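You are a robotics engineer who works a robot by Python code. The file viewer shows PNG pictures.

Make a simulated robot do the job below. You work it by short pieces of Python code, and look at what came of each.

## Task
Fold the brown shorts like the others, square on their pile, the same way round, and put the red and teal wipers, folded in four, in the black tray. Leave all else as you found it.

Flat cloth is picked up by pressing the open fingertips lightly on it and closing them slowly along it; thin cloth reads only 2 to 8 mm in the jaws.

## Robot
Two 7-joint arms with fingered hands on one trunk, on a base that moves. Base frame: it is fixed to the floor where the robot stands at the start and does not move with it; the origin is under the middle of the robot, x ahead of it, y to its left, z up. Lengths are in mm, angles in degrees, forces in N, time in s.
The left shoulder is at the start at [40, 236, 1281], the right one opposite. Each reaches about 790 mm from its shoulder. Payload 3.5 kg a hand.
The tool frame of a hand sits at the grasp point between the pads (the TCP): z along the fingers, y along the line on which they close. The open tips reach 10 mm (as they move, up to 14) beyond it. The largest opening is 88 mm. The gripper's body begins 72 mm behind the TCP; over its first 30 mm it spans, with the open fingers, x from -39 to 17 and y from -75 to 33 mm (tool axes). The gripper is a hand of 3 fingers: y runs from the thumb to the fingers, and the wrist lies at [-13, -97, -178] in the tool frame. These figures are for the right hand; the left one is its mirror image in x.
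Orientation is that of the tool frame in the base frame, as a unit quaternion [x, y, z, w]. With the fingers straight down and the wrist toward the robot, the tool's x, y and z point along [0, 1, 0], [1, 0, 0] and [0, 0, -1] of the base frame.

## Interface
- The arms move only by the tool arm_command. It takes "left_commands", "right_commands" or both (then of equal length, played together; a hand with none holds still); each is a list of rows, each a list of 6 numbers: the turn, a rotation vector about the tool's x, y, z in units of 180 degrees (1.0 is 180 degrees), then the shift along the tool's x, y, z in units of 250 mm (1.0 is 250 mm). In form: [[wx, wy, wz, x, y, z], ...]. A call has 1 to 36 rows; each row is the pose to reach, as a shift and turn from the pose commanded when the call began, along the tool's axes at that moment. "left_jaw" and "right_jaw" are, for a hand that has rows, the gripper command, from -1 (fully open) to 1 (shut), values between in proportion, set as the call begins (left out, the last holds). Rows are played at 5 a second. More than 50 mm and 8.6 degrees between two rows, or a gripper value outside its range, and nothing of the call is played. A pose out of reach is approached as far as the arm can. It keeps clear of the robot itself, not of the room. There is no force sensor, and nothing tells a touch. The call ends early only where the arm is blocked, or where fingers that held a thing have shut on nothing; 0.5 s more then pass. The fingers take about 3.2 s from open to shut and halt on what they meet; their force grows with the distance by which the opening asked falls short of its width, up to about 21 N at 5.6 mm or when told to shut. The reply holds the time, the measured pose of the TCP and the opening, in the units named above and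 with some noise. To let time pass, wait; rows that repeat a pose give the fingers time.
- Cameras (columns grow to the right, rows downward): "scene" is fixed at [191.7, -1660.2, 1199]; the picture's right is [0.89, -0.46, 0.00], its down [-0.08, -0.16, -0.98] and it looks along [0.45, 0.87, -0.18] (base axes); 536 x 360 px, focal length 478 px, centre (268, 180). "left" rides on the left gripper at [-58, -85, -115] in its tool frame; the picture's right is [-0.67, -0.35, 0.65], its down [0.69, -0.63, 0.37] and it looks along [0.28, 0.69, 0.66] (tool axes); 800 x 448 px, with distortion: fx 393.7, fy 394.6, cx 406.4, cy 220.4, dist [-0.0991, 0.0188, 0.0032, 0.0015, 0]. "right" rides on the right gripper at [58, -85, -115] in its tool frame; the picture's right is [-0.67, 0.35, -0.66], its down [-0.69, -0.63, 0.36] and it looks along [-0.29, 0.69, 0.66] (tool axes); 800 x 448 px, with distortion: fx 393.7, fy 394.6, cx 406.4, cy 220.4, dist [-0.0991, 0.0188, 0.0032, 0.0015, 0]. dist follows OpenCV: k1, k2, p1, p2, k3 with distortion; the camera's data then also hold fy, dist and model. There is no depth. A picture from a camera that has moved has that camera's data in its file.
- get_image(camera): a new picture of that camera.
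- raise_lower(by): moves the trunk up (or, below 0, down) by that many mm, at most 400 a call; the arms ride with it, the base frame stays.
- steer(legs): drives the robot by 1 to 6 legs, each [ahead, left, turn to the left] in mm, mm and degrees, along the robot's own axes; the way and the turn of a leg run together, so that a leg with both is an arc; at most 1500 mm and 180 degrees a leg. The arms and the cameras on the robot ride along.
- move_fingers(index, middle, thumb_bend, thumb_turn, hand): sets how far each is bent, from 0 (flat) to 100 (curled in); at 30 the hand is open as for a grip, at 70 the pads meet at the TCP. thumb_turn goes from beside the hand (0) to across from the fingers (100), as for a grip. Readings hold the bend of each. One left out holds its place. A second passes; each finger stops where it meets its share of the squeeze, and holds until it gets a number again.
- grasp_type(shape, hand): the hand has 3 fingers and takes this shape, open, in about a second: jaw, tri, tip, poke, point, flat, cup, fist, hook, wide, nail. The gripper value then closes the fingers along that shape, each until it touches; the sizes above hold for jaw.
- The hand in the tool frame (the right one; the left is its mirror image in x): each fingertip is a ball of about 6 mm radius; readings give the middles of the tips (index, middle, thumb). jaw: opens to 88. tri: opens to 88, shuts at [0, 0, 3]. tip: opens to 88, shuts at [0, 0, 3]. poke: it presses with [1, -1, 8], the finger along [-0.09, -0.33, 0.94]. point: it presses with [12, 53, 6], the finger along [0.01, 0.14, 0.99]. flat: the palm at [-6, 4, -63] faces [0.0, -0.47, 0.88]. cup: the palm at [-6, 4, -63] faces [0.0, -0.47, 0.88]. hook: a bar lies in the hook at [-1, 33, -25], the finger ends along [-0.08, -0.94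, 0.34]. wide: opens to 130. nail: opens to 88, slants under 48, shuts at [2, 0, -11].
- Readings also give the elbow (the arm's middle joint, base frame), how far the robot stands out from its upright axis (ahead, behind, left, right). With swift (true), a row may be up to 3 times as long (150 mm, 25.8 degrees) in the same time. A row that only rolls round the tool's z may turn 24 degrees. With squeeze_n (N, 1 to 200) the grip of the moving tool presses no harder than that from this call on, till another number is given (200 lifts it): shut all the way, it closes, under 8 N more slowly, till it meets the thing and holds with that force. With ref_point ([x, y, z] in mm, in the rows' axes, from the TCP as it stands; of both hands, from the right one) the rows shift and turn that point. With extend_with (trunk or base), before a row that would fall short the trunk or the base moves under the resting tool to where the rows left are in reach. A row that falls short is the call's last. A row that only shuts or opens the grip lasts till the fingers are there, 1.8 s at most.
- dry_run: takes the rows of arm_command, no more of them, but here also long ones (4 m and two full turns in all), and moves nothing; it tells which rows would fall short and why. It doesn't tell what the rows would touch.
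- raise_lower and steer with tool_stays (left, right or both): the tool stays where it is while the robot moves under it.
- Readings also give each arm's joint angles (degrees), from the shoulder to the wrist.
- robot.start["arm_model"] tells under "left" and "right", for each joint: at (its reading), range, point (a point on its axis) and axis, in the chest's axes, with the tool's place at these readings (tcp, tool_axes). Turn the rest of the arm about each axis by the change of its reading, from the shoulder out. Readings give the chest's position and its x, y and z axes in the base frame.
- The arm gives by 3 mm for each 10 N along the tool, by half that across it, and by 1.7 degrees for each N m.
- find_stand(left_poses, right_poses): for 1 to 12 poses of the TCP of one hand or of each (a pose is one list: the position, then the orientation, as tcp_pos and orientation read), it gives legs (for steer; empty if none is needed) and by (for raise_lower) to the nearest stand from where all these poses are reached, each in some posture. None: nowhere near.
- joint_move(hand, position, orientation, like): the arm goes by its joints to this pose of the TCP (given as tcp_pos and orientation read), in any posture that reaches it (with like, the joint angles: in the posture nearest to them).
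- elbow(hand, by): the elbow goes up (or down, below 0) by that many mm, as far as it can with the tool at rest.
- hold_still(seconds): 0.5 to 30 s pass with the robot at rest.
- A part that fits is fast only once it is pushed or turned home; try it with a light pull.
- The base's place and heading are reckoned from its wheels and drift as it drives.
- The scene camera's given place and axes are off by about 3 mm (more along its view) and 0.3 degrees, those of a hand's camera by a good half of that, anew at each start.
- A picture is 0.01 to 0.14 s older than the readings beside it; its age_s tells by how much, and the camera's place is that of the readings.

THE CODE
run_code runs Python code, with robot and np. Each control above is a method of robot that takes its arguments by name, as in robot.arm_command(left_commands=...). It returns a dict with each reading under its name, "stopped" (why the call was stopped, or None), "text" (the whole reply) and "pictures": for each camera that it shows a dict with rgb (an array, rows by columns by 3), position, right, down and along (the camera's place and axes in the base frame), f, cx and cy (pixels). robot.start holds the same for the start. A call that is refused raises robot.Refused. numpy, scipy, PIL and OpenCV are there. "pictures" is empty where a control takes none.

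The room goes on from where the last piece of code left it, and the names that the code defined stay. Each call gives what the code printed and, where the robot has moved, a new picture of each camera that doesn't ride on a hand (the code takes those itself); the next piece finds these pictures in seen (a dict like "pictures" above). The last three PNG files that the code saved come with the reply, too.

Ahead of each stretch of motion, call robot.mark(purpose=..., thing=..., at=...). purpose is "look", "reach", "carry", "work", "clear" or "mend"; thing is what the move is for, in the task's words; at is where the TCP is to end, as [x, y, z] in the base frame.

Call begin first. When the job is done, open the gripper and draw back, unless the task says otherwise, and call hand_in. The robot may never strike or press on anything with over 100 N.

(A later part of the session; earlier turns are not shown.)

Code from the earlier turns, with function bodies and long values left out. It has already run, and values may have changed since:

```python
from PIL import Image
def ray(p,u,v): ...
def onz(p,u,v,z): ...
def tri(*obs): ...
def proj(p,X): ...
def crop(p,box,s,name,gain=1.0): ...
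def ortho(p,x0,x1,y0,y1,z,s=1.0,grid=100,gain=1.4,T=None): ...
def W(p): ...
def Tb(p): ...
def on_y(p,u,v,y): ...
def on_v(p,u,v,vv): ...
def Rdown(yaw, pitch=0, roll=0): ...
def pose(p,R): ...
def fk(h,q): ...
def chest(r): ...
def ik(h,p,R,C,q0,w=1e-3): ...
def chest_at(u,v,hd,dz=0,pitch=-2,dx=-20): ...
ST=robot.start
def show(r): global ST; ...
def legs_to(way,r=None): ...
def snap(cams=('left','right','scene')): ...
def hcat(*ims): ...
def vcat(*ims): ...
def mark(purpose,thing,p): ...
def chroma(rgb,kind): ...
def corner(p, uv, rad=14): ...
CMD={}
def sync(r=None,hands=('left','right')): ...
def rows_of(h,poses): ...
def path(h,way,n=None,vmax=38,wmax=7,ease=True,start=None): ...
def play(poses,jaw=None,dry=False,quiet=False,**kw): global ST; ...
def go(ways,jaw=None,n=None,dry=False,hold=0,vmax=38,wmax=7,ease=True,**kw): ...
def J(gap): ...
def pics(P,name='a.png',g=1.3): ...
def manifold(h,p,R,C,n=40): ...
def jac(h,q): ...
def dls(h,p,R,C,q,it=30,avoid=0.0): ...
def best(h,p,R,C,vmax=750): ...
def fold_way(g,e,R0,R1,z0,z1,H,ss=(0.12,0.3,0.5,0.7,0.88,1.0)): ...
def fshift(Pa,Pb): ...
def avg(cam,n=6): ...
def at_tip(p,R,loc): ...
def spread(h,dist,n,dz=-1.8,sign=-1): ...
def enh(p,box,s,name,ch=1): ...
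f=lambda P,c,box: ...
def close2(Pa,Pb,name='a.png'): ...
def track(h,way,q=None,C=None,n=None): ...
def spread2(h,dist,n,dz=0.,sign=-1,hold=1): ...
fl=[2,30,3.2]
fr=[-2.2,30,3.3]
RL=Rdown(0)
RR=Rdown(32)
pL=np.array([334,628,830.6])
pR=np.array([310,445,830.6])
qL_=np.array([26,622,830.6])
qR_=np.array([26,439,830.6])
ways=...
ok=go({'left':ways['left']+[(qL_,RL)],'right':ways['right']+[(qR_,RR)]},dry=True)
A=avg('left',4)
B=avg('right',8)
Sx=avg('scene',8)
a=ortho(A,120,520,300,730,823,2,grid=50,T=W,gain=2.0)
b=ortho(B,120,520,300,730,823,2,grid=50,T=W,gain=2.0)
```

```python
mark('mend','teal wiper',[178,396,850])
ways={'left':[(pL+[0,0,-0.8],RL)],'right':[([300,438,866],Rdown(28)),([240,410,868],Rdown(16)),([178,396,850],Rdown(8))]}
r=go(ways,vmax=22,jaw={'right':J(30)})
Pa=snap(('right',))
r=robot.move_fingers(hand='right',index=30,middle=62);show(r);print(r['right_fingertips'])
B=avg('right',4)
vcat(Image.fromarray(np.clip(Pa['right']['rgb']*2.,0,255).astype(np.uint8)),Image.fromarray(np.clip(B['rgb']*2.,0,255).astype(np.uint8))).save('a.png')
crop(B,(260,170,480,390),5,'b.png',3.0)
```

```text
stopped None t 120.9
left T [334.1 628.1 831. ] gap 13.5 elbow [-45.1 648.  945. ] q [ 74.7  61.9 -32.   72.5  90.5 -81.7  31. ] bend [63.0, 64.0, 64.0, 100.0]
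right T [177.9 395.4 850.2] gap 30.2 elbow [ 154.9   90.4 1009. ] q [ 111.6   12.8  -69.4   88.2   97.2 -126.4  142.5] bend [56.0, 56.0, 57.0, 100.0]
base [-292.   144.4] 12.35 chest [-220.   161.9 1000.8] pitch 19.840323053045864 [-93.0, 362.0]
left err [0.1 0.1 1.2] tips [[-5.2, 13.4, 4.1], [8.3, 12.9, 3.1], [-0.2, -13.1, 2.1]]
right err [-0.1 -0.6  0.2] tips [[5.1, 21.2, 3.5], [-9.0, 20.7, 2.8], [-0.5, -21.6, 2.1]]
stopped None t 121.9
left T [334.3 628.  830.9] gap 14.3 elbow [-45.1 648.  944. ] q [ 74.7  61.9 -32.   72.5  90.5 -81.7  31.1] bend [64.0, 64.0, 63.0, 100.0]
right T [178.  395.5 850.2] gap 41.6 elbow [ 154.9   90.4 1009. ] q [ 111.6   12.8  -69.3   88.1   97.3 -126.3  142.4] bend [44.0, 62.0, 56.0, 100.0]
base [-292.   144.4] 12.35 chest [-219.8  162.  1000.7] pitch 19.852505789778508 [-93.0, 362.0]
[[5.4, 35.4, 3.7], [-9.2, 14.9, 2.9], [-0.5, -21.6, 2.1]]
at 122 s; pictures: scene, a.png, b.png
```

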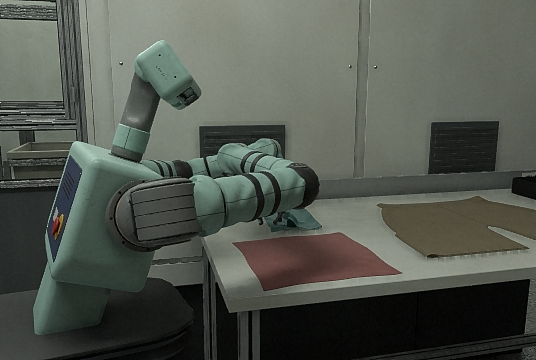

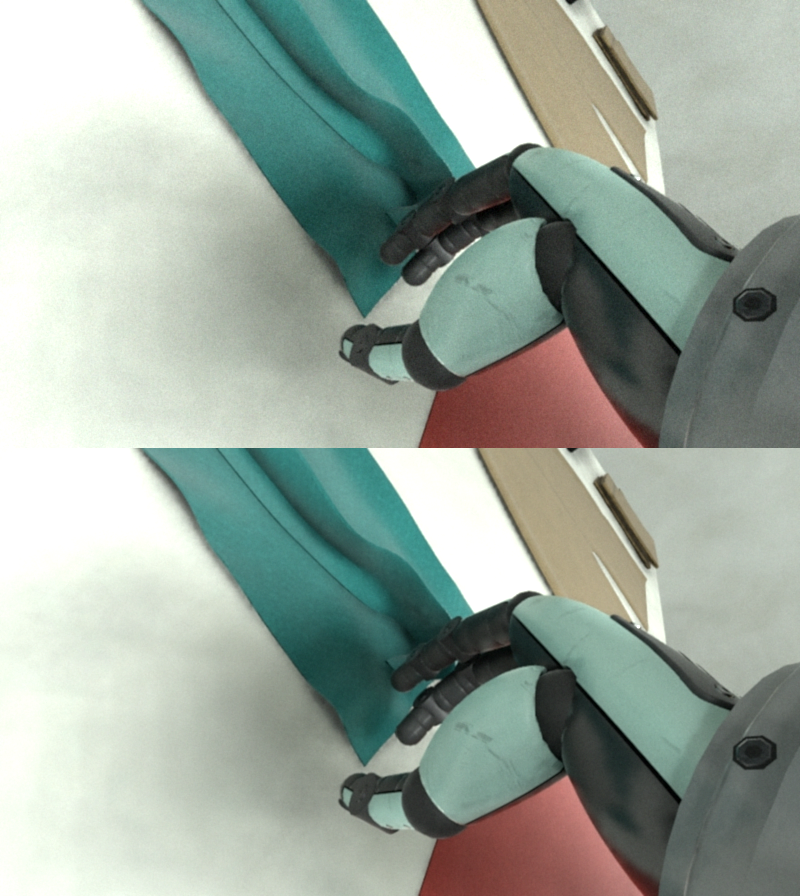

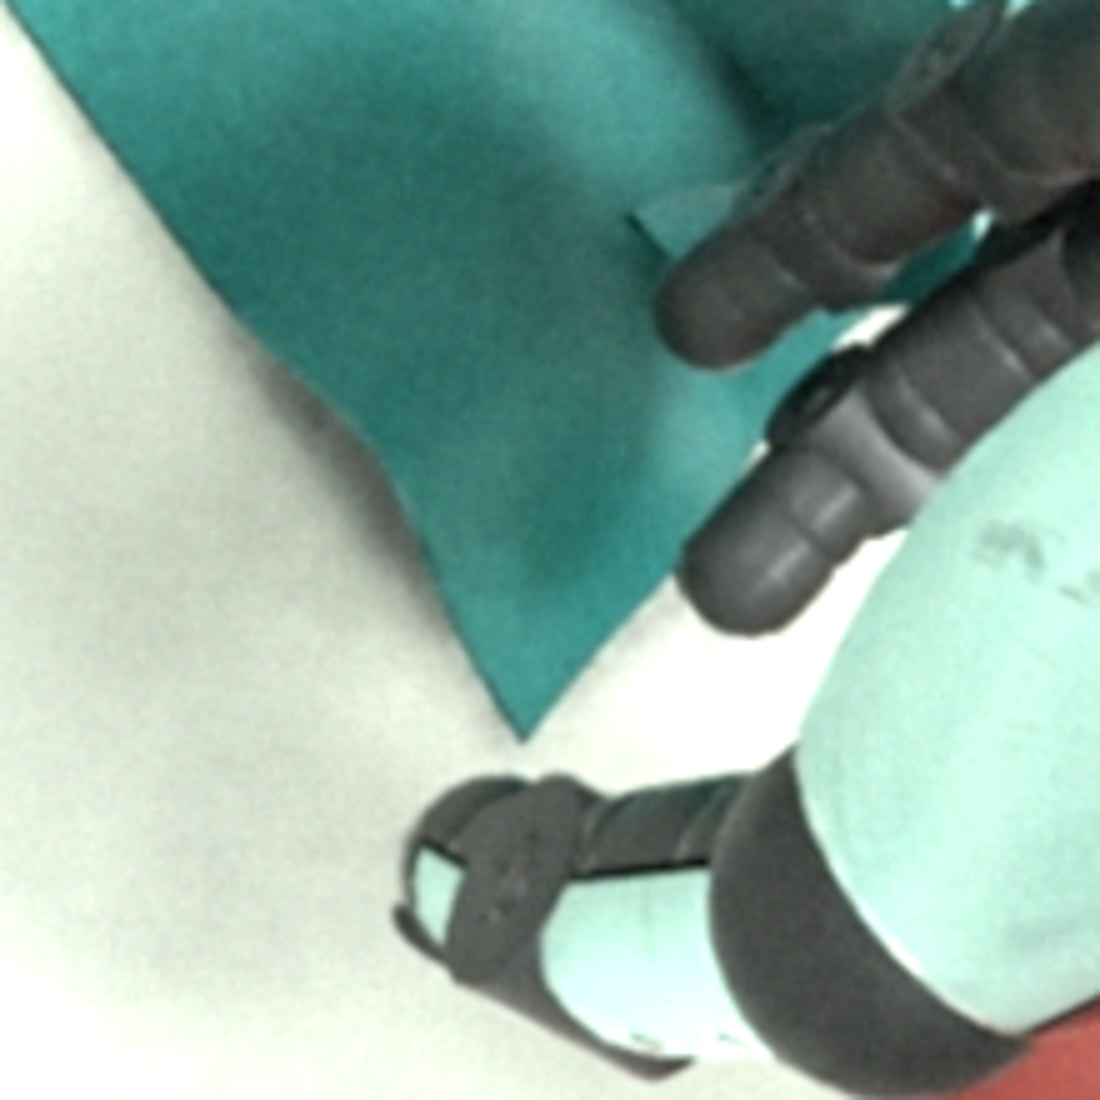

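```python
Sx=avg('scene',8)
b=ortho(B,120,420,330,630,824,3,grid=50,T=W,gain=2.2);b.save('b.png');crop(Sx,(255,190,345,245),12,'c.png',1.8)
```

```text
at 122 s; pictures: b.png, c.png
```

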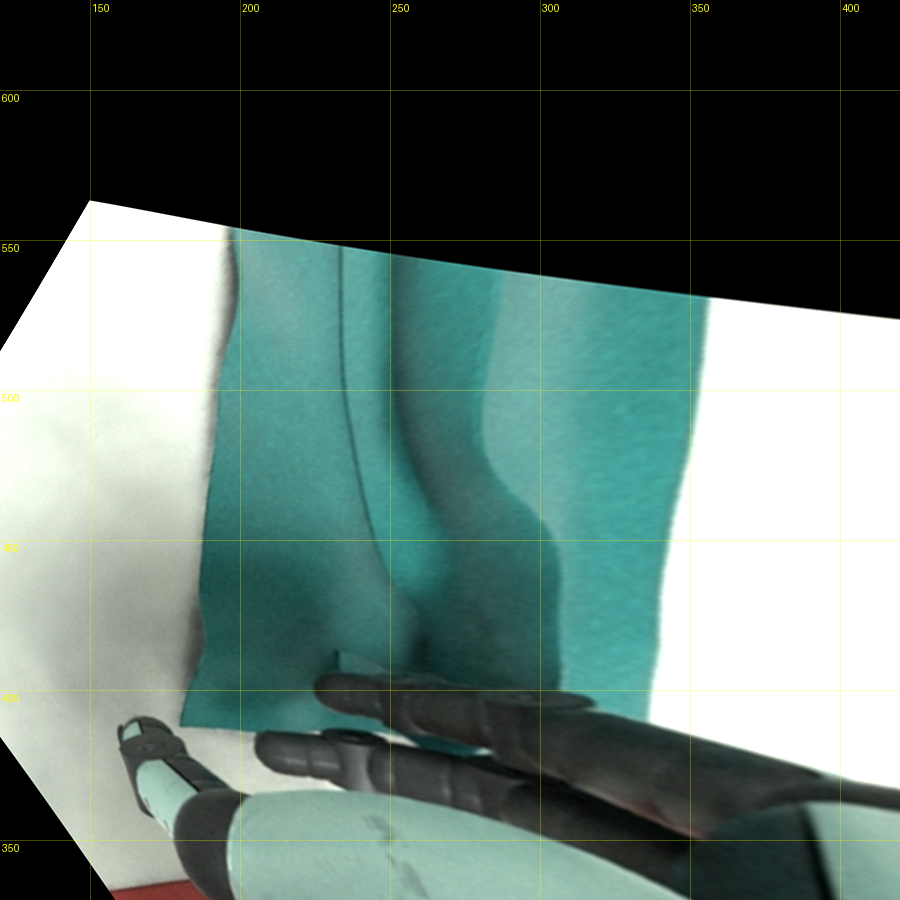

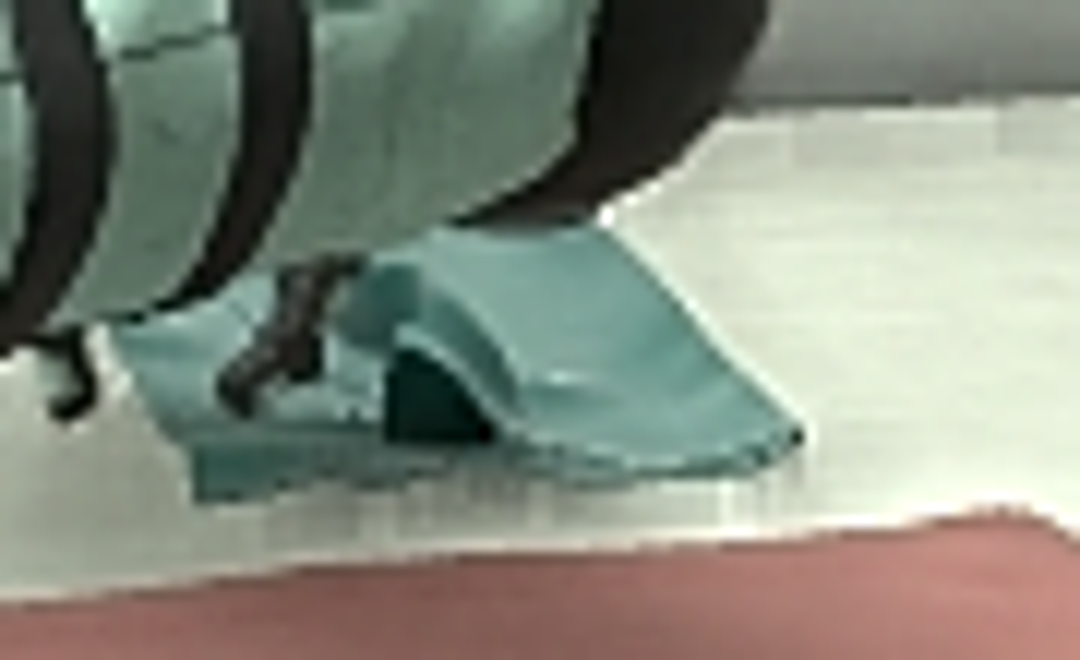

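```python
pR=np.array([318,448,830.0]);RR=Rdown(32)
mark('mend','teal wiper',[24,440,830])
r=go({'right':[([182,398,878],Rdown(10)),([300,440,880],Rdown(29)),(pR+[0,0,20],RR),(pR,RR)]},vmax=26,jaw={'right':J(14)})
P=snap(('right',));crop(P['right'],(150,100,550,448),2,'c.png',2.2)
qL_=np.array([24,620,829.8]);qR_=np.array([24,440,830.0])
ways={'left':[(qL_,RL)],'right':[(qR_,RR)]}
if go(ways,dry=True):
    r=go(ways,vmax=24)
    P=snap();pics(P,g=1.6);crop(P['scene'],(170,180,290,290),9,'b.png',1.5)
```

```text
stopped None t 124.6
left T [334.7 627.8 830.5] gap 9.5 elbow [-45.1 648.  944. ] q [ 74.6  61.9 -31.9  72.8  90.4 -81.5  31.1] bend [66.0, 67.0, 67.0, 100.0]
right T [318.9 448.9 830.7] gap 14.3 elbow [136.3 118.  981. ] q [107.3   4.6 -57.5  47.   71.9 -84.   69.6] bend [64.0, 64.0, 63.0, 100.0]
base [-292.   144.4] 12.35 chest [-219.2  162.1 1000.7] pitch 19.882966725470265 [-93.0, 362.0]
right err [0.9 0.9 0.7] tips [[5.3, 13.0, 2.6], [-8.7, 12.8, 3.3], [0.3, -13.1, 1.4]]
['every row is in reach']
stopped None t 128.8
left T [ 23.8 618.5 831. ] gap 15.9 elbow [-294.6  613.1 1196. ] q [ 45.8 140.6 -55.1 136.7 110.1 -12.1  13.2] bend [64.0, 64.0, 62.0, 100.0]
right T [ 23.3 439.2 831.3] gap 13.2 elbow [115.8 145.1 986. ] q [ 110.9   -0.7  -69.4   97.1   92.9 -125.3  138.9] bend [64.0, 64.0, 64.0, 100.0]
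base [-292.   144.4] 12.35 chest [-221.3  161.9 1000.8] pitch 19.773334686297947 [-93.0, 362.0]
left err [-0.2 -1.5  1.2] tips [[-5.4, 12.8, 2.9], [8.3, 12.6, 3.2], [-0.3, -15.6, 2.6]]
right err [-0.7 -0.8  1.3] tips [[4.7, 12.2, 3.2], [-8.7, 12.8, 3.3], [-0.3, -13.2, 2.8]]
at 130 s; pictures: scene, c.png, a.png, b.png
```

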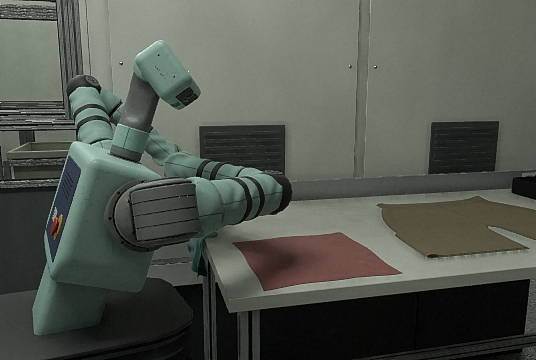

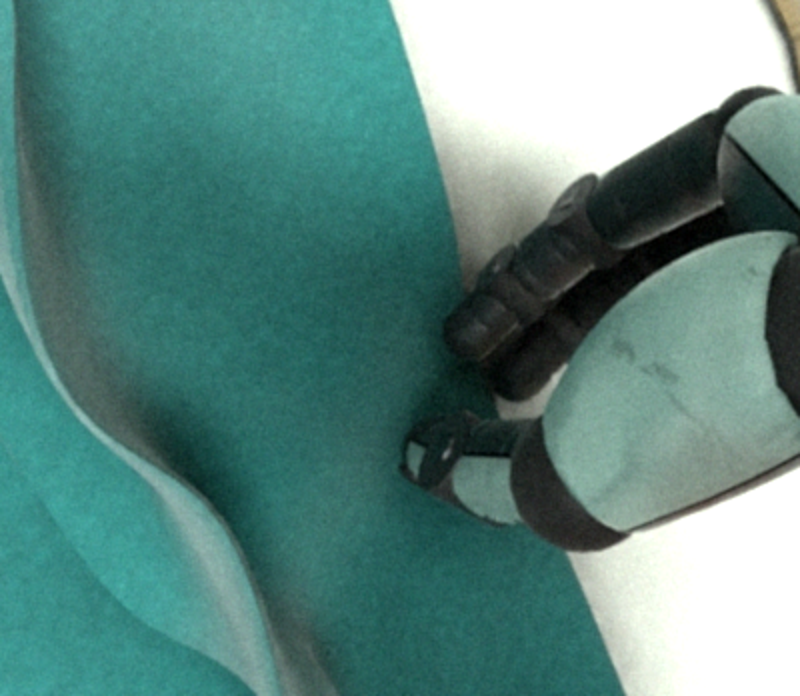

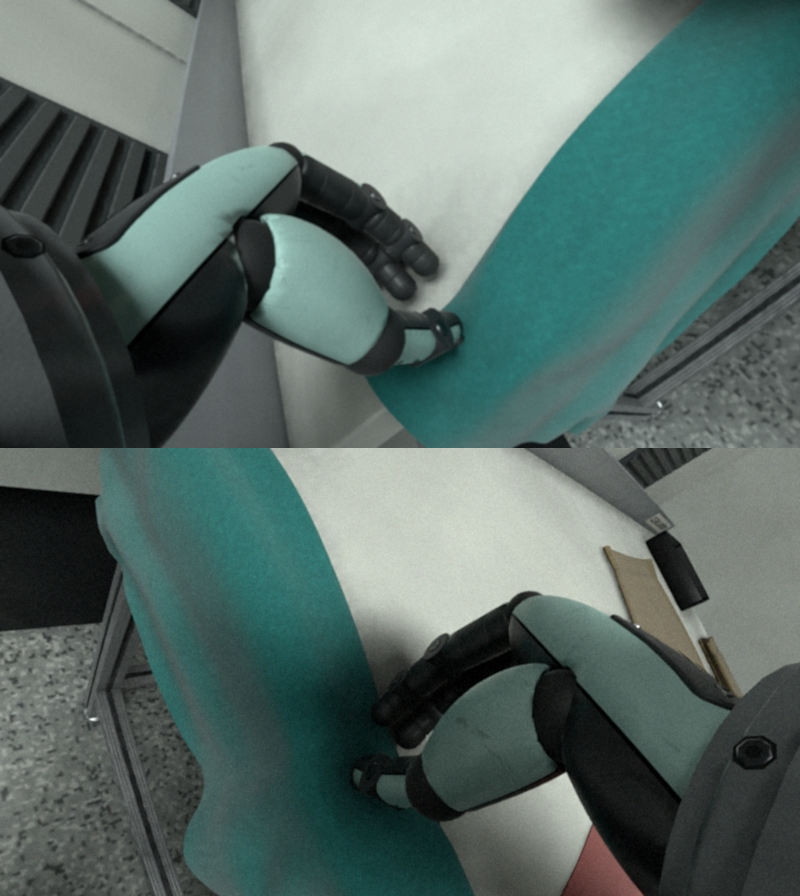

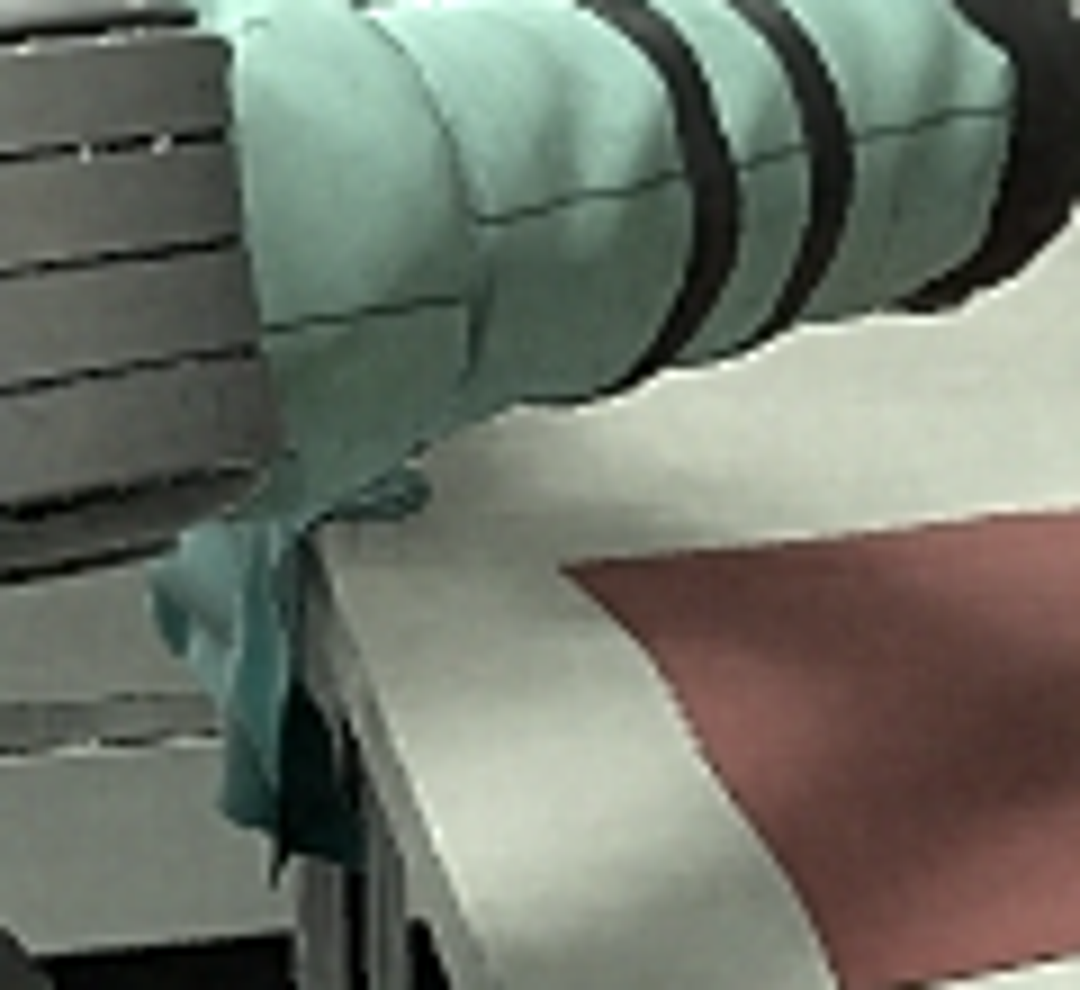

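```python
RLp=Rdown(0,5);RRp=Rdown(32,4)
mark('mend','teal wiper',[340,440,830])
go({'left':[([24,620,829.8],RLp)],'right':[([24,440,830.0],RRp)]},n=2,quiet=True)
r=go({'left':[([150,620,829.8],RLp)],'right':[([140,440,830.0],RRp)]},vmax=16)
P=snap();pics(P,g=1.6);crop(P['scene'],(170,180,290,290),9,'b.png',1.5)
```

```text
stopped None t 133.7
left T [148.8 619.  831.5] gap 15.1 elbow [-175.5  612.4 1198. ] q [ -0.6 141.6  -9.9 116.9 114.7  -2.2  18.8] bend [64.0, 64.0, 63.0, 100.0]
right T [139.1 439.4 831.6] gap 11.1 elbow [146.6  99.8 968. ] q [ 104.8    8.2  -66.5   90.8   78.  -111.7  115.8] bend [66.0, 66.0, 64.0, 100.0]
base [-292.   144.4] 12.35 chest [-221.4  161.4 1000.7] pitch 19.761158010728398 [-93.0, 362.0]
left err [-1.2 -1.   1.7] tips [[-5.4, 12.8, 2.9], [8.3, 12.6, 3.2], [0.1, -12.5, 1.9]]
right err [-0.9 -0.6  1.6] tips [[5.4, 9.9, 2.4], [-9.0, 10.7, 3.1], [-0.3, -10.9, 2.0]]
at 134 s; pictures: scene, a.png, b.png
```

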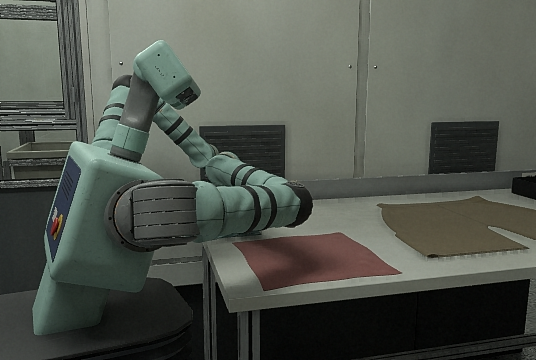

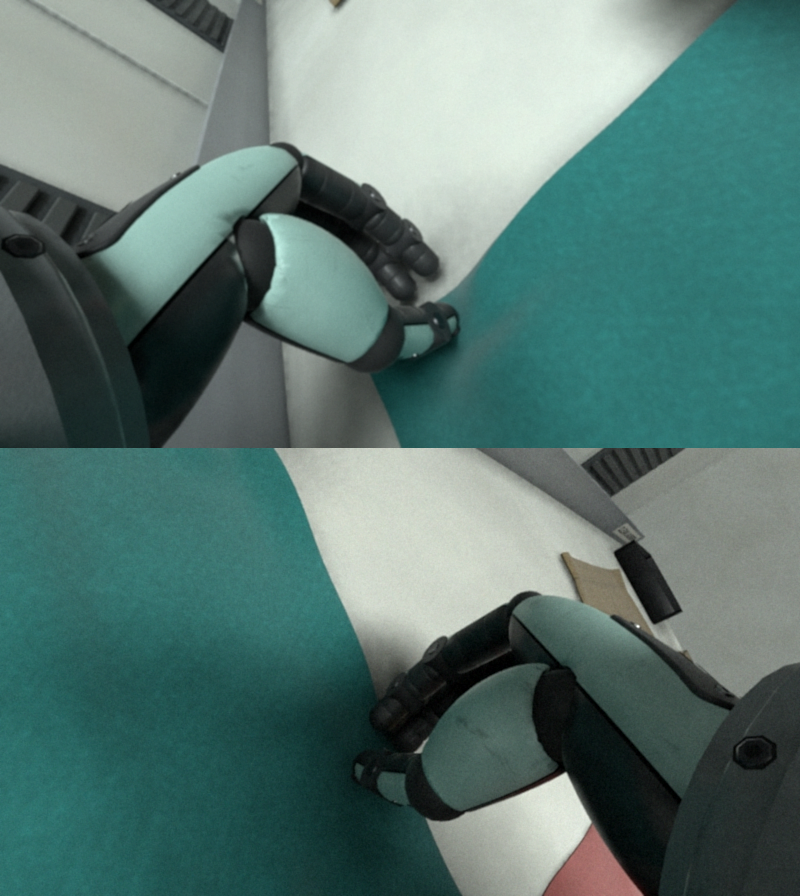

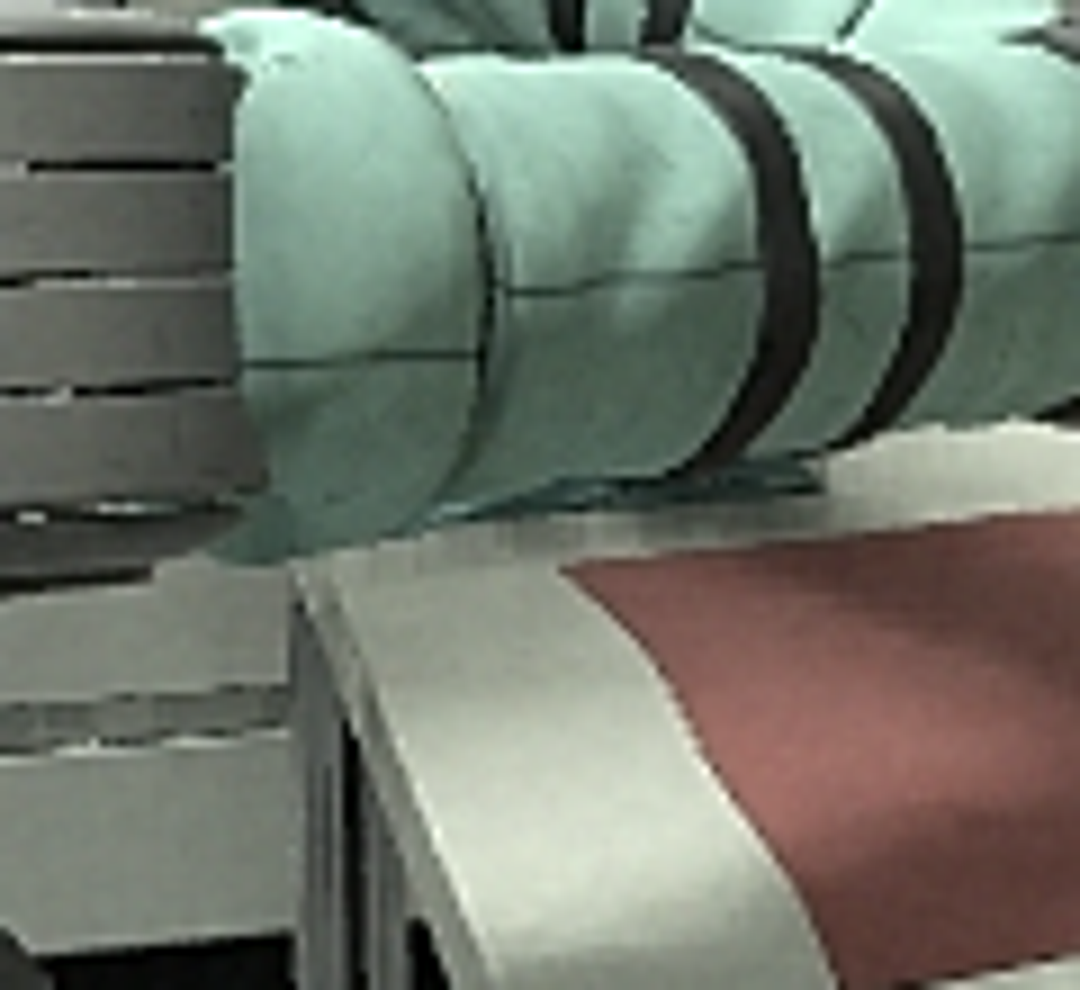

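```python
ways={'left':[([312,620,830.2],RLp)],'right':[([298,440,830.4],RRp)]}
ok=go(ways,dry=True)
track('left',ways['left']+[([300,615,880],Rdown(0)),([230,560,930],Rdown(0)),([218,315,860],Rdown(0))],n=8)
```

```text
['every row is in reach']
   left [228.  622.3 829.8] 0.0 [-26.7 140.3  20.4  97.9 119.8 -13.4  19.1] [-124.9  629.2 1154.9]
   left [296.2 622.3 830. ] 0.0 [-46.8 145.7  42.6  78.2 131.1 -23.2  10.7] [ -77.3  621.1 1116.7]
   left [306.1 617.3 860.4] 6.8 [-47.9 146.   50.   72.2 134.3 -36.2  12.8] [ -74.2  618.8 1116.3]
   left [247.1 579.4 923.7] 0.0 [-26.1 138.7  41.1  91.4 126.9 -45.1  30.2] [-128.7  627.  1160.6]
   left [214.7 519.2 929.1] 0.0 [-15.3 139.1  36.5 106.  117.5 -45.2  48. ] [-145.7  619.1 1180.9]
   left [204.5 445.7 917.8] 0.8 [-15.4 146.   40.5 113.7 108.4 -44.4  67.4] [-125.9  591.5 1198.1]
   left [207.9 372.5 891.6] 31.7 [-37.3 146.   67.4 114.7  96.6 -60.6  89.1] [ -86.4  603.3 1155. ]
   left [218. 315. 860.] 110.1 [-54.5 146.   84.6 113.5  89.4 -74.2 101.7] [ -68.4  616.5 1111.4]
at 134 s; pictures: scene
```

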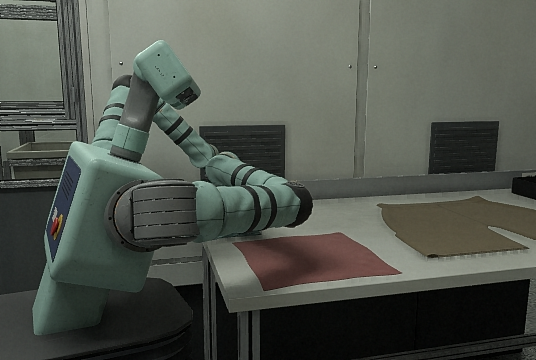

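```python
ways={'left':[([285,620,830.2],RLp)],'right':[([274,440,830.4],RRp)]}
r=go(ways,vmax=22,quiet=True)
mark('clear','teal wiper',[215,380,925])
ways={'left':[([282,618,862],Rdown(0,4)),([205,585,935],Rdown(0,0))],'right':[([271,438,862],Rdown(30,3)),([205,365,935],Rdown(15,0))]}
if go(ways,dry=True):
    r=go(ways,jaw={'left':J(46),'right':J(46)})
    A=avg('left',3);B=avg('right',3);pics({'left':A,'right':B},g=1.6)
    a=ortho(A,50,450,300,730,824,2,grid=50,T=W,gain=2.0);b=ortho(B,50,450,300,730,824,2,grid=50,T=W,gain=2.0)
    hcat(a,b).save('b.png');crop(avg('scene',4),(235,190,335,245),11,'c.png',1.8)
```

```text
['every row is in reach']
stopped None t 139.2
left T [205.2 585.  934.9] gap 45.9 elbow [-177.3  647.8 1153. ] q [-16.  128.8  37.8 101.5 121.6 -51.3  36. ] bend [49.0, 49.0, 51.0, 100.0]
right T [204.8 365.1 934.6] gap 45.1 elbow [ 168.8   51.5 1049. ] q [ 115.6   22.1  -61.1   91.7  104.  -127.5  130.1] bend [49.0, 49.0, 49.0, 100.0]
base [-292.   144.4] 12.35 chest [-219.7  162.2 1001. ] pitch 19.840323053045864 [-93.0, 362.0]
left err [ 0.2  0.  -0.1] tips [[-5.0, 29.3, 2.8], [9.3, 28.4, 2.8], [0.0, -29.4, 3.1]]
right err [-0.2  0.1 -0.4] tips [[5.1, 28.9, 3.6], [-10.1, 29.2, 4.8], [-0.2, -29.2, 2.9]]
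at 139 s; pictures: scene, a.png, b.png, c.png
```

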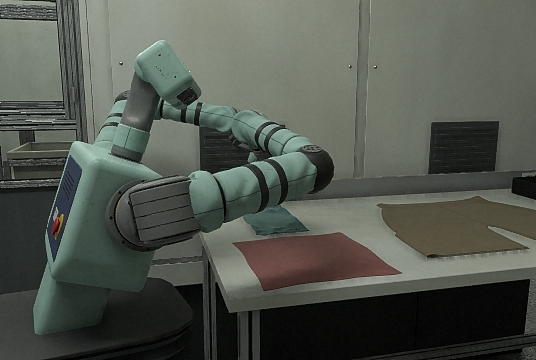

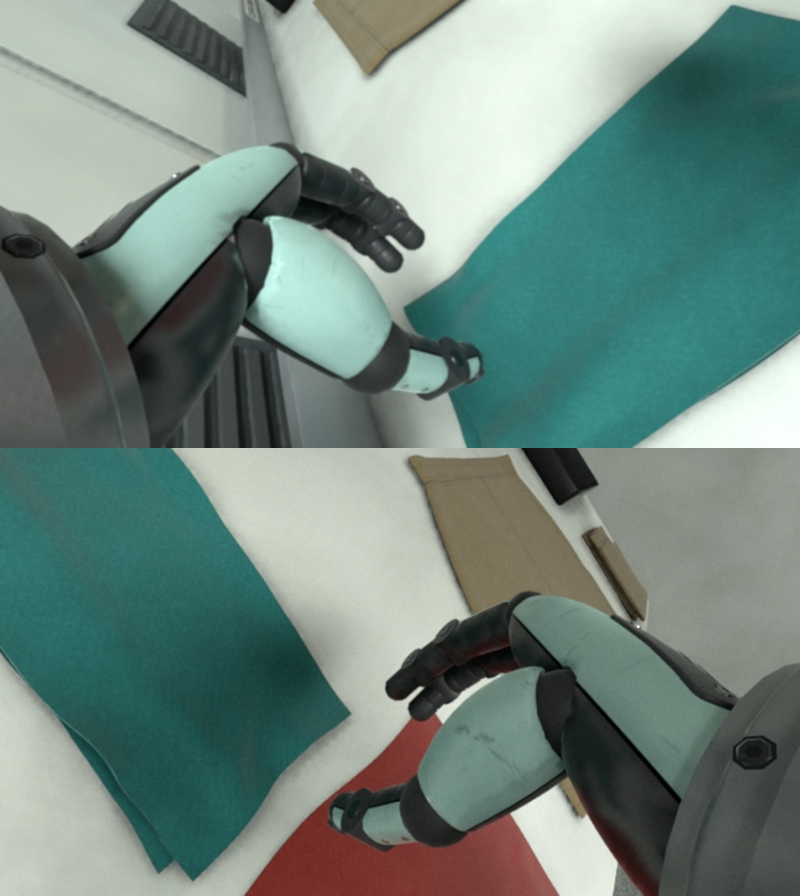

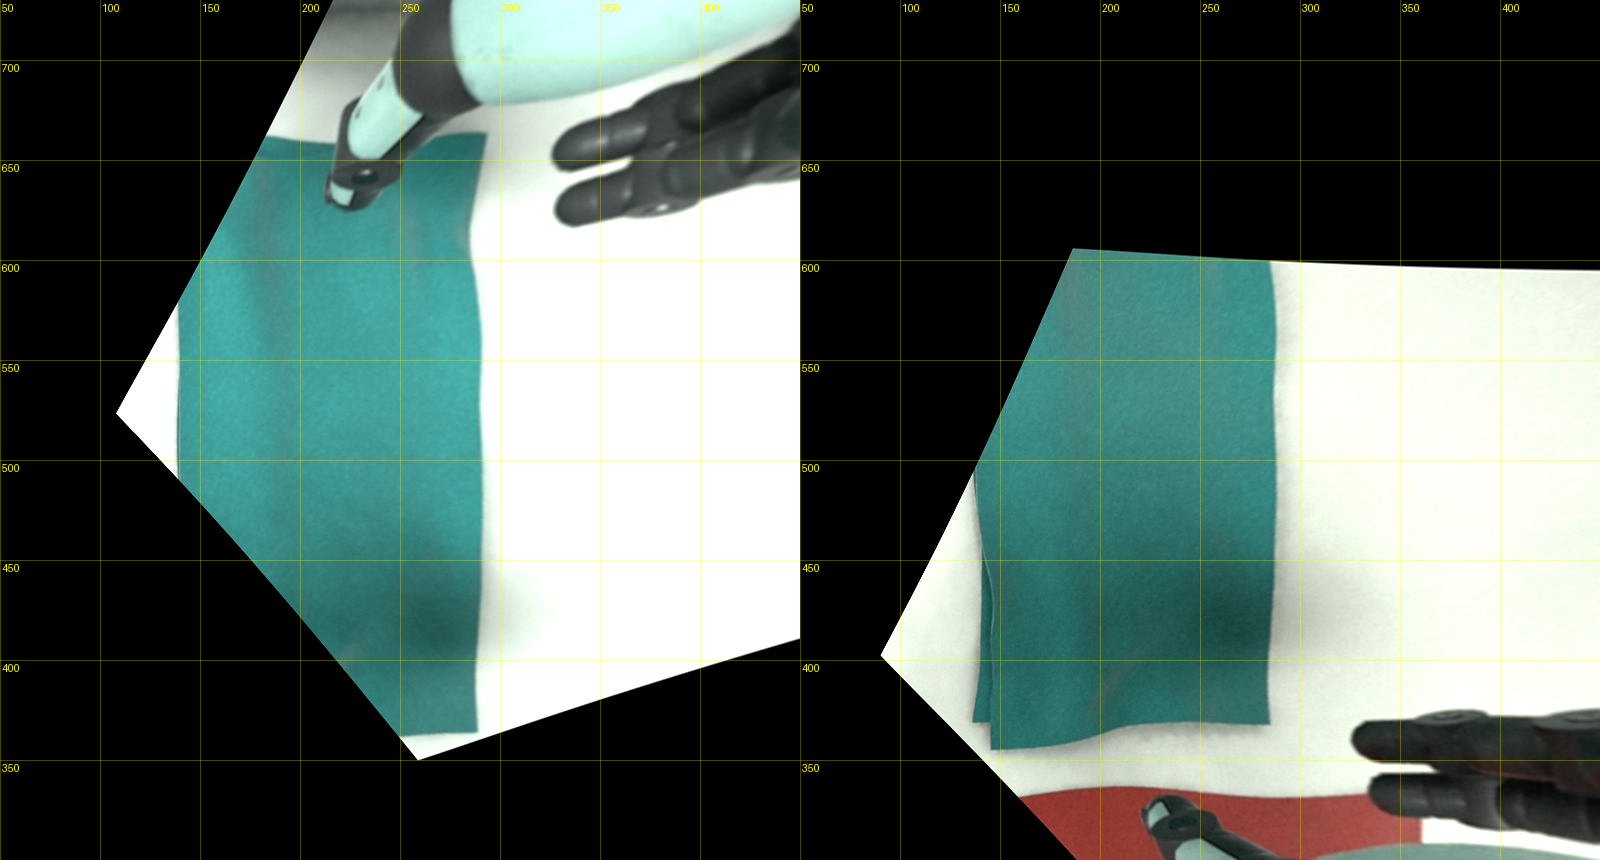

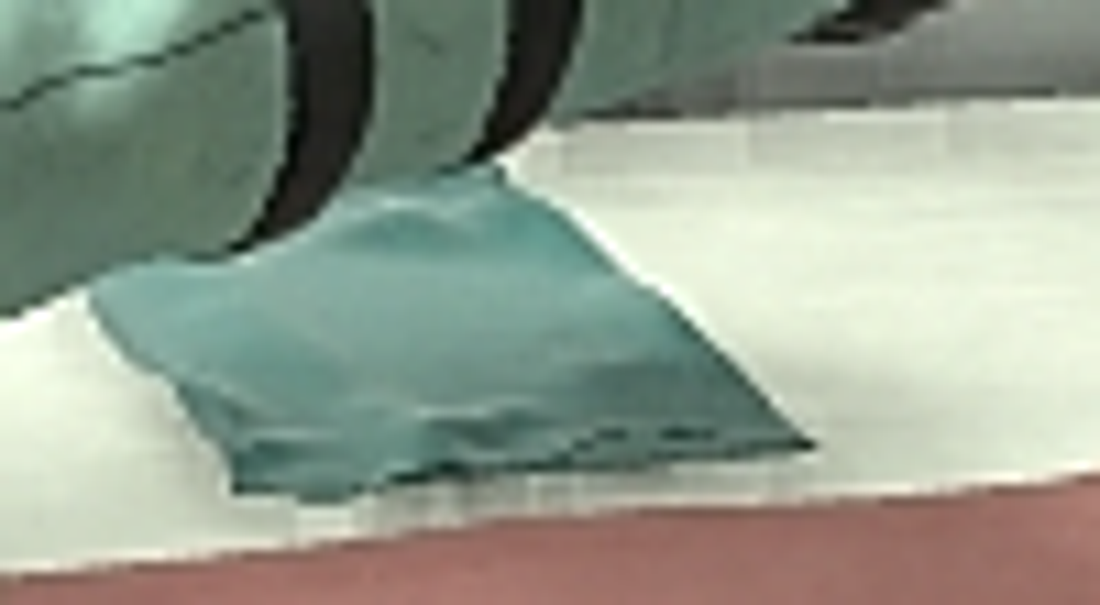

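```python
Yr=1.4
gL=np.array([214.5,311.]);gR=np.array([220.5,53.])
def midfold(g,yaw,du=0):
    return [([g[0]-12,g[1],890],Rdown(yaw)),([g[0]-40,g[1],975],Rdown(yaw,0))],[([g[0]-5,g[1],946],Rdown(yaw,-4)),([g[0]+50,g[1],921],Rdown(yaw,-10)),([g[0]+98,g[1],882],Rdown(yaw,-16)),([g[0]+130,g[1],843],Rdown(yaw,-21))]
uL,dL=midfold(gL,Yr);uR,dR=midfold(gR,Yr+3)
wl=[([212,400,915],Rdown(0)),([*gL,865],Rdown(Yr)),([*gL,829.4],Rdown(Yr))]
wr=[([218,130,915],Rdown(8)),([*gR,865],Rdown(Yr+3)),([*gR,829.2],Rdown(Yr+3))]
go({'left':wl+uL+dL,'right':wr+uR+dR},dry=True)
```

```text
['left hand would fall short: row 10, 11, 12, 13, 14, 15, 16, 17, 18, 19, 20, 21, 22, 23, 24, 25, 26, 27 (row 10: joint 2 at its end (1 is at the shoulder); short by 30.0 mm and 0.0 degrees; the last pose is in reach with the trunk moved by -50.0 mm; with extend_with the robot looks for a place from which the rows are in reach)']
at 139 s; pictures: scene
```

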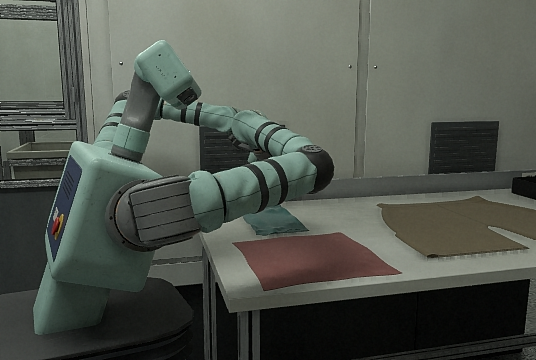

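```python
C=chest(ST);qa=np.array(ST['left_joint angles'])
qb,e,pts=dls('left',W([212,318,915]),Rdown(Yr),C,[100,45,-65,110,90,-110,110]);print(qb,e,Tb(pts[3]))
for s in np.linspace(0,1,9):
    a,b,pts=fk('left',qa+(qb-qa)*s);print(Tb(C[1]@a+C[0]),Tb(C[1]@pts[3]+C[0]),Tb(C[1]@pts[5]+C[0]))
q=qb
for p,R in wl[1:]+uL+dL:
    q,e,pts=dls('left',W(p),R,C,q);print(q,round(e,1),Tb(pts[3]))
q=np.array(ST['right_joint angles'])
for p,R in wr+uR+dR:
    q,e,pts=dls('right',W(p),R,C,q);print(q,round(e,1),Tb(pts[3]))
```

```text
[ 104.1   55.   -58.8  119.8  101.6 -111.2  110.8] 0.23179915561450218 [  24.   595.1 1036.4]
[203.5 586.7 937.3] [-174.3  653.  1151.4] [ 105.6  599.9 1114.5]
[171.7 634.1 943.7] [-214.2  674.  1128.2] [  71.   640.1 1119.7]
[152.3 651.3 928.7] [-233.2  692.4 1089.2] [  52.1  662.6 1104.8]
[151.5 637.5 904. ] [-226.8  705.2 1044.3] [  54.9  662.3 1080.7]
[166.7 595.6 882.7] [-195.5  709.2 1004.6] [  76.6  635.6 1060.1]
[188.2 532.8 873.6] [-144.6  701.5  979.8] [ 106.5  582.5 1052.5]
[206.  458.9 878.4] [-83.6 680.1 976.2] [ 130.   507.2 1060.2]
[214.  384.4 893.8] [-23.7 644.2 996. ] [ 134.5  418.6 1077.3]
[211.9 318.  915.1] [  24.   595.1 1036.4] [ 114.7  328.4 1092.9]
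[  98.1   52.2  -61.3  120.9   92.6 -109.   111.7] 0.0 [  29.   591.7 1002.5]
[  93.3   50.9  -62.8  121.3   85.9 -107.   111.4] 0.0 [ 27.1 592.4 977.4]
[ 101.4   53.7  -60.1  122.8   98.2 -111.6  114.1] 0.0 [  26.7  593.7 1021.1]
[ 113.9   57.9  -57.   122.9  115.9 -117.2  117.5] 0.2 [  13.9  593.4 1085.2]
[ 108.8   53.4  -57.3  114.6  111.8 -115.8  110.7] 0.1 [  30.2  582.7 1056.7]
[ 105.8   45.6  -57.    97.4  109.4 -114.6   98.8] 0.2 [  52.3  554.8 1031.2]
[ 103.4   36.8  -56.6   78.9  106.  -112.4   86.5] 0.2 [  71.2  518.5 1005.8]
[ 102.6   28.6  -56.3   61.3  102.9 -109.5   75.3] 0.3 [ 83.3 480.5 989. ]
[  99.5   64.4  -53.4  131.7  112.5 -126.7  133.8] 0.0 [ 164.8 -174.9 1036.8]
[  80.3   77.8  -45.1  140.2  100.7 -117.   125.1] 0.0 [ 117.  -251.9 1005.7]
[  74.2   75.8  -46.7  140.7   92.  -114.9  124.7] 0.0 [ 115.4 -253.1  981.2]
[  85.2   79.2  -44.2  141.6  108.1 -119.9  128. ] 0.1 [ 116.7 -251.  1023.9]
[ 103.9   82.5  -43.9  139.6  131.1 -127.5  133.2] 0.0 [ 108.8 -244.9 1083.7]
[  94.7   79.6  -42.5  133.3  123.8 -124.8  125.1] 0.1 [ 119.3 -242.6 1053.3]
[  88.6   73.5  -41.6  119.1  118.9 -123.6  113.1] 0.0 [ 135.7 -227.4 1021.4]
[  84.3   66.2  -41.3  104.9  114.1 -122.4  102.2] 0.2 [ 150.6 -205.2  988.2]
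[  81.9   59.9  -41.2   92.7  110.2 -121.    93.5] 0.1 [ 160.2 -182.7  962.4]
at 139 s; pictures: none, as the robot has not moved
```

```python
mark('reach','red wiper',[*gR,830])
r=go({'right':[([218,130,925],Rdown(8)),([219,56,885],Rdown(Yr+3))]},jaw={'right':J(56)},quiet=True)
ps=pose([212,316,912],Rdown(Yr))
r=robot.joint_move(hand='left',position=ps[:3],orientation=ps[3:],like=list(map(float,qb)));show(r);sync(r,['left'])
A=avg('left',3);B=avg('right',3);pics({'left':A,'right':B},g=1.6)
a=ortho(A,30,430,-30,400,823,2,grid=50,T=W,gain=2.0);b=ortho(B,30,430,-30,400,823,2,grid=50,T=W,gain=2.0)
hcat(a,b).save('b.png')
```

```text
stopped None t 146.0
left T [211.9 316.5 911.8] gap 45.9 elbow [  18.4  593.7 1043. ] q [ 104.9   56.2  -60.   120.5  101.3 -109.5  110.5] bend [49.0, 49.0, 51.0, 100.0]
right T [218.8  54.6 884.2] gap 56.4 elbow [ 117.4 -251.3 1026. ] q [  87.2   78.7  -47.6  139.9  105.7 -117.8  126.6] bend [45.0, 44.0, 45.0, 100.0]
base [-292.   144.4] 12.35 chest [-219.3  160.3 1000.8] pitch 19.858597508855496 [-93.0, 362.0]
at 146 s; pictures: scene, a.png, b.png
```

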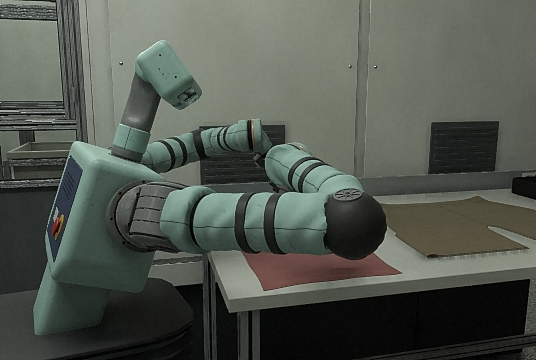

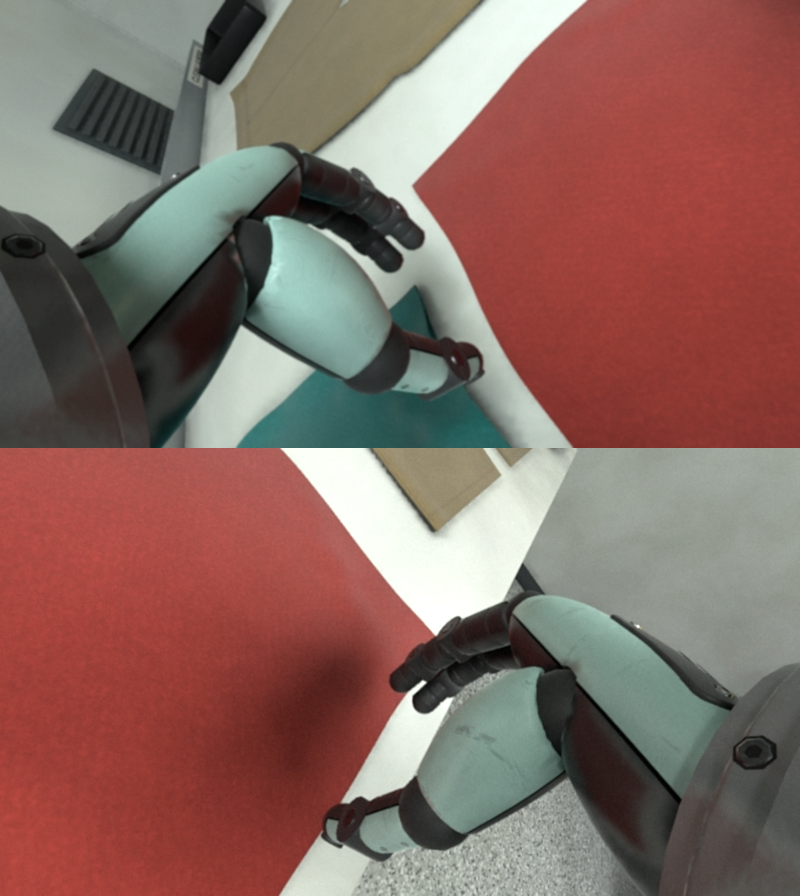

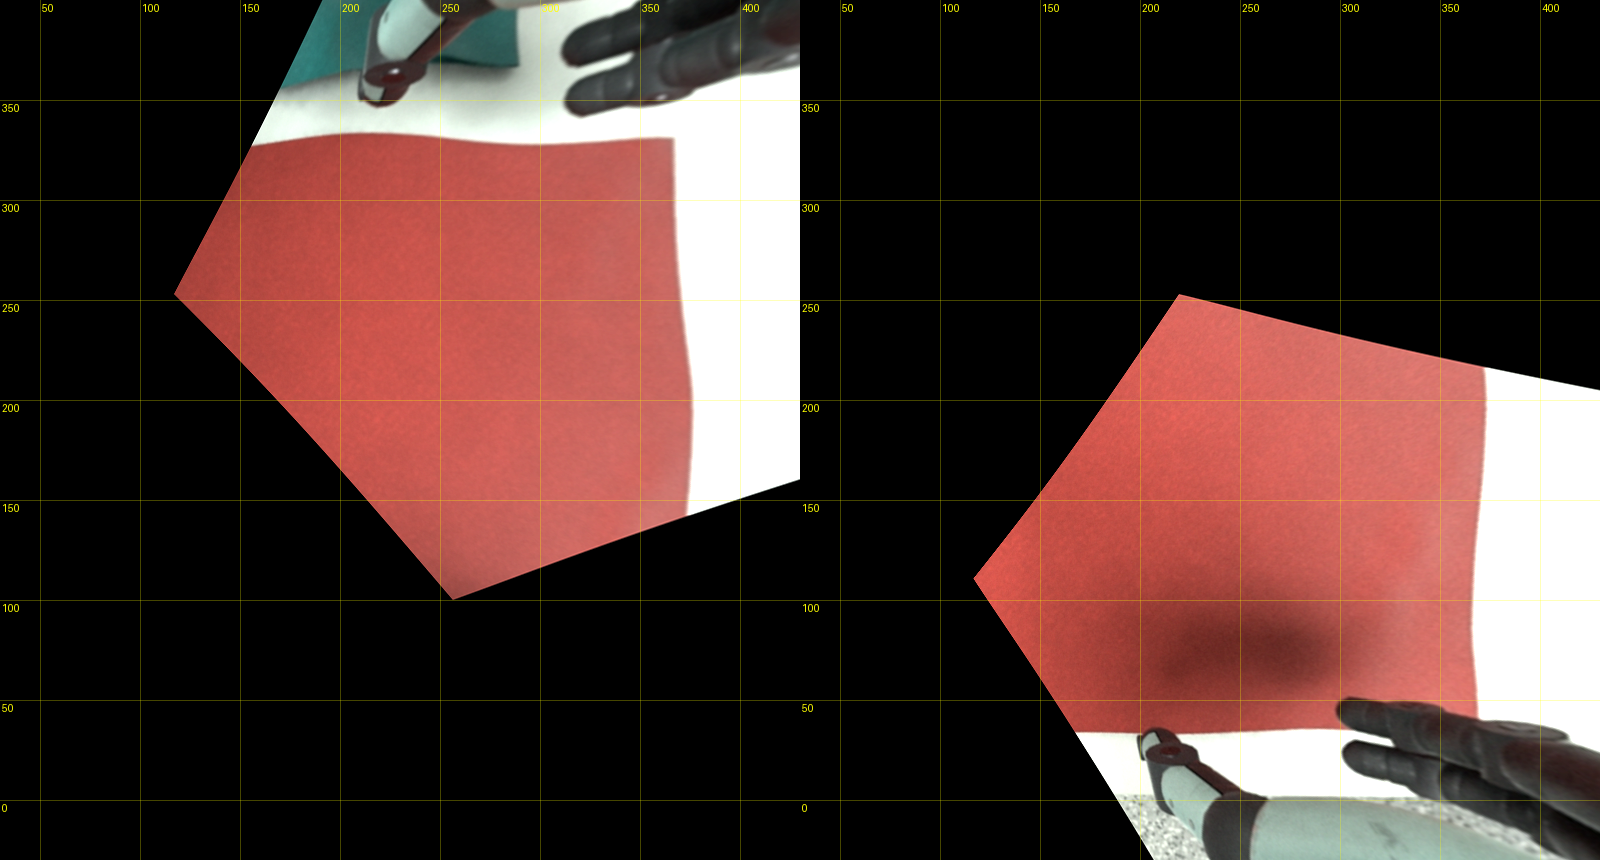

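```python
gL=np.array([215,308.]);gR=np.array([218.5,58.])
RL=Rdown(Yr,0.7);RR=Rdown(Yr+1,0.7)
r=go({'left':[([*gL,858],RL),([*gL,829.2],RL)],'right':[([*gR,853],RR),([*gR,829.0],RR)]},vmax=20,jaw={'left':J(56),'right':J(56)})
Pa=snap(('left','right'))
r=play({h:[CMD[h]]*4 for h in('left','right')},jaw={'left':1,'right':1},squeeze_n=9)
Pb=snap();close2(Pa,Pb);pics(Pb,'b.png',1.5)
```

```text
stopped None t 147.9
left T [215.2 307.9 830.8] gap 57.0 elbow [ 23.2 590.7 988. ] q [  94.9   52.1  -64.5  122.    85.3 -104.9  111.7] bend [45.0, 45.0, 43.0, 99.0]
right T [218.3  56.7 830.6] gap 56.2 elbow [ 122.5 -247.   993. ] q [  80.2   75.1  -52.6  141.2   93.5 -117.2  131. ] bend [45.0, 44.0, 45.0, 100.0]
base [-292.   144.4] 12.35 chest [-220.3  160.  1001.2] pitch 19.767246232262742 [-93.0, 362.0]
left err [ 0.2 -0.1  1.6] tips [[-4.9, 34.3, 2.7], [9.0, 33.3, 2.8], [-0.1, -35.1, 2.9]]
right err [-0.2 -1.3  1.6] tips [[5.1, 32.3, 3.3], [-10.1, 33.9, 3.0], [0.4, -33.3, 3.5]]
stopped None t 151.4
left T [214.6 308.2 831.5] gap 0.0 elbow [ 23.2 590.7 989. ] q [  95.    52.2  -64.5  122.    85.5 -104.9  111.6] bend [71.0, 71.0, 69.0, 100.0]
right T [218.3  56.9 831.4] gap 0.0 elbow [ 122.5 -247.   993. ] q [  80.3   75.1  -52.5  141.1   93.6 -117.2  130.8] bend [71.0, 71.0, 67.0, 100.0]
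base [-292.   144.4] 12.35 chest [-220.9  160.2 1001. ] pitch 19.748982264780825 [-93.0, 362.0]
left err [-0.4  0.2  2.3] tips [[-7.7, -0.7, 1.6], [9.5, 2.0, 3.6], [-0.4, -11.7, 2.7]]
right err [-0.2 -1.1  2.4] tips [[5.4, 0.7, 2.9], [-8.7, 0.8, 3.9], [-0.8, -13.3, 2.5]]
at 151 s; pictures: scene, a.png, b.png
```

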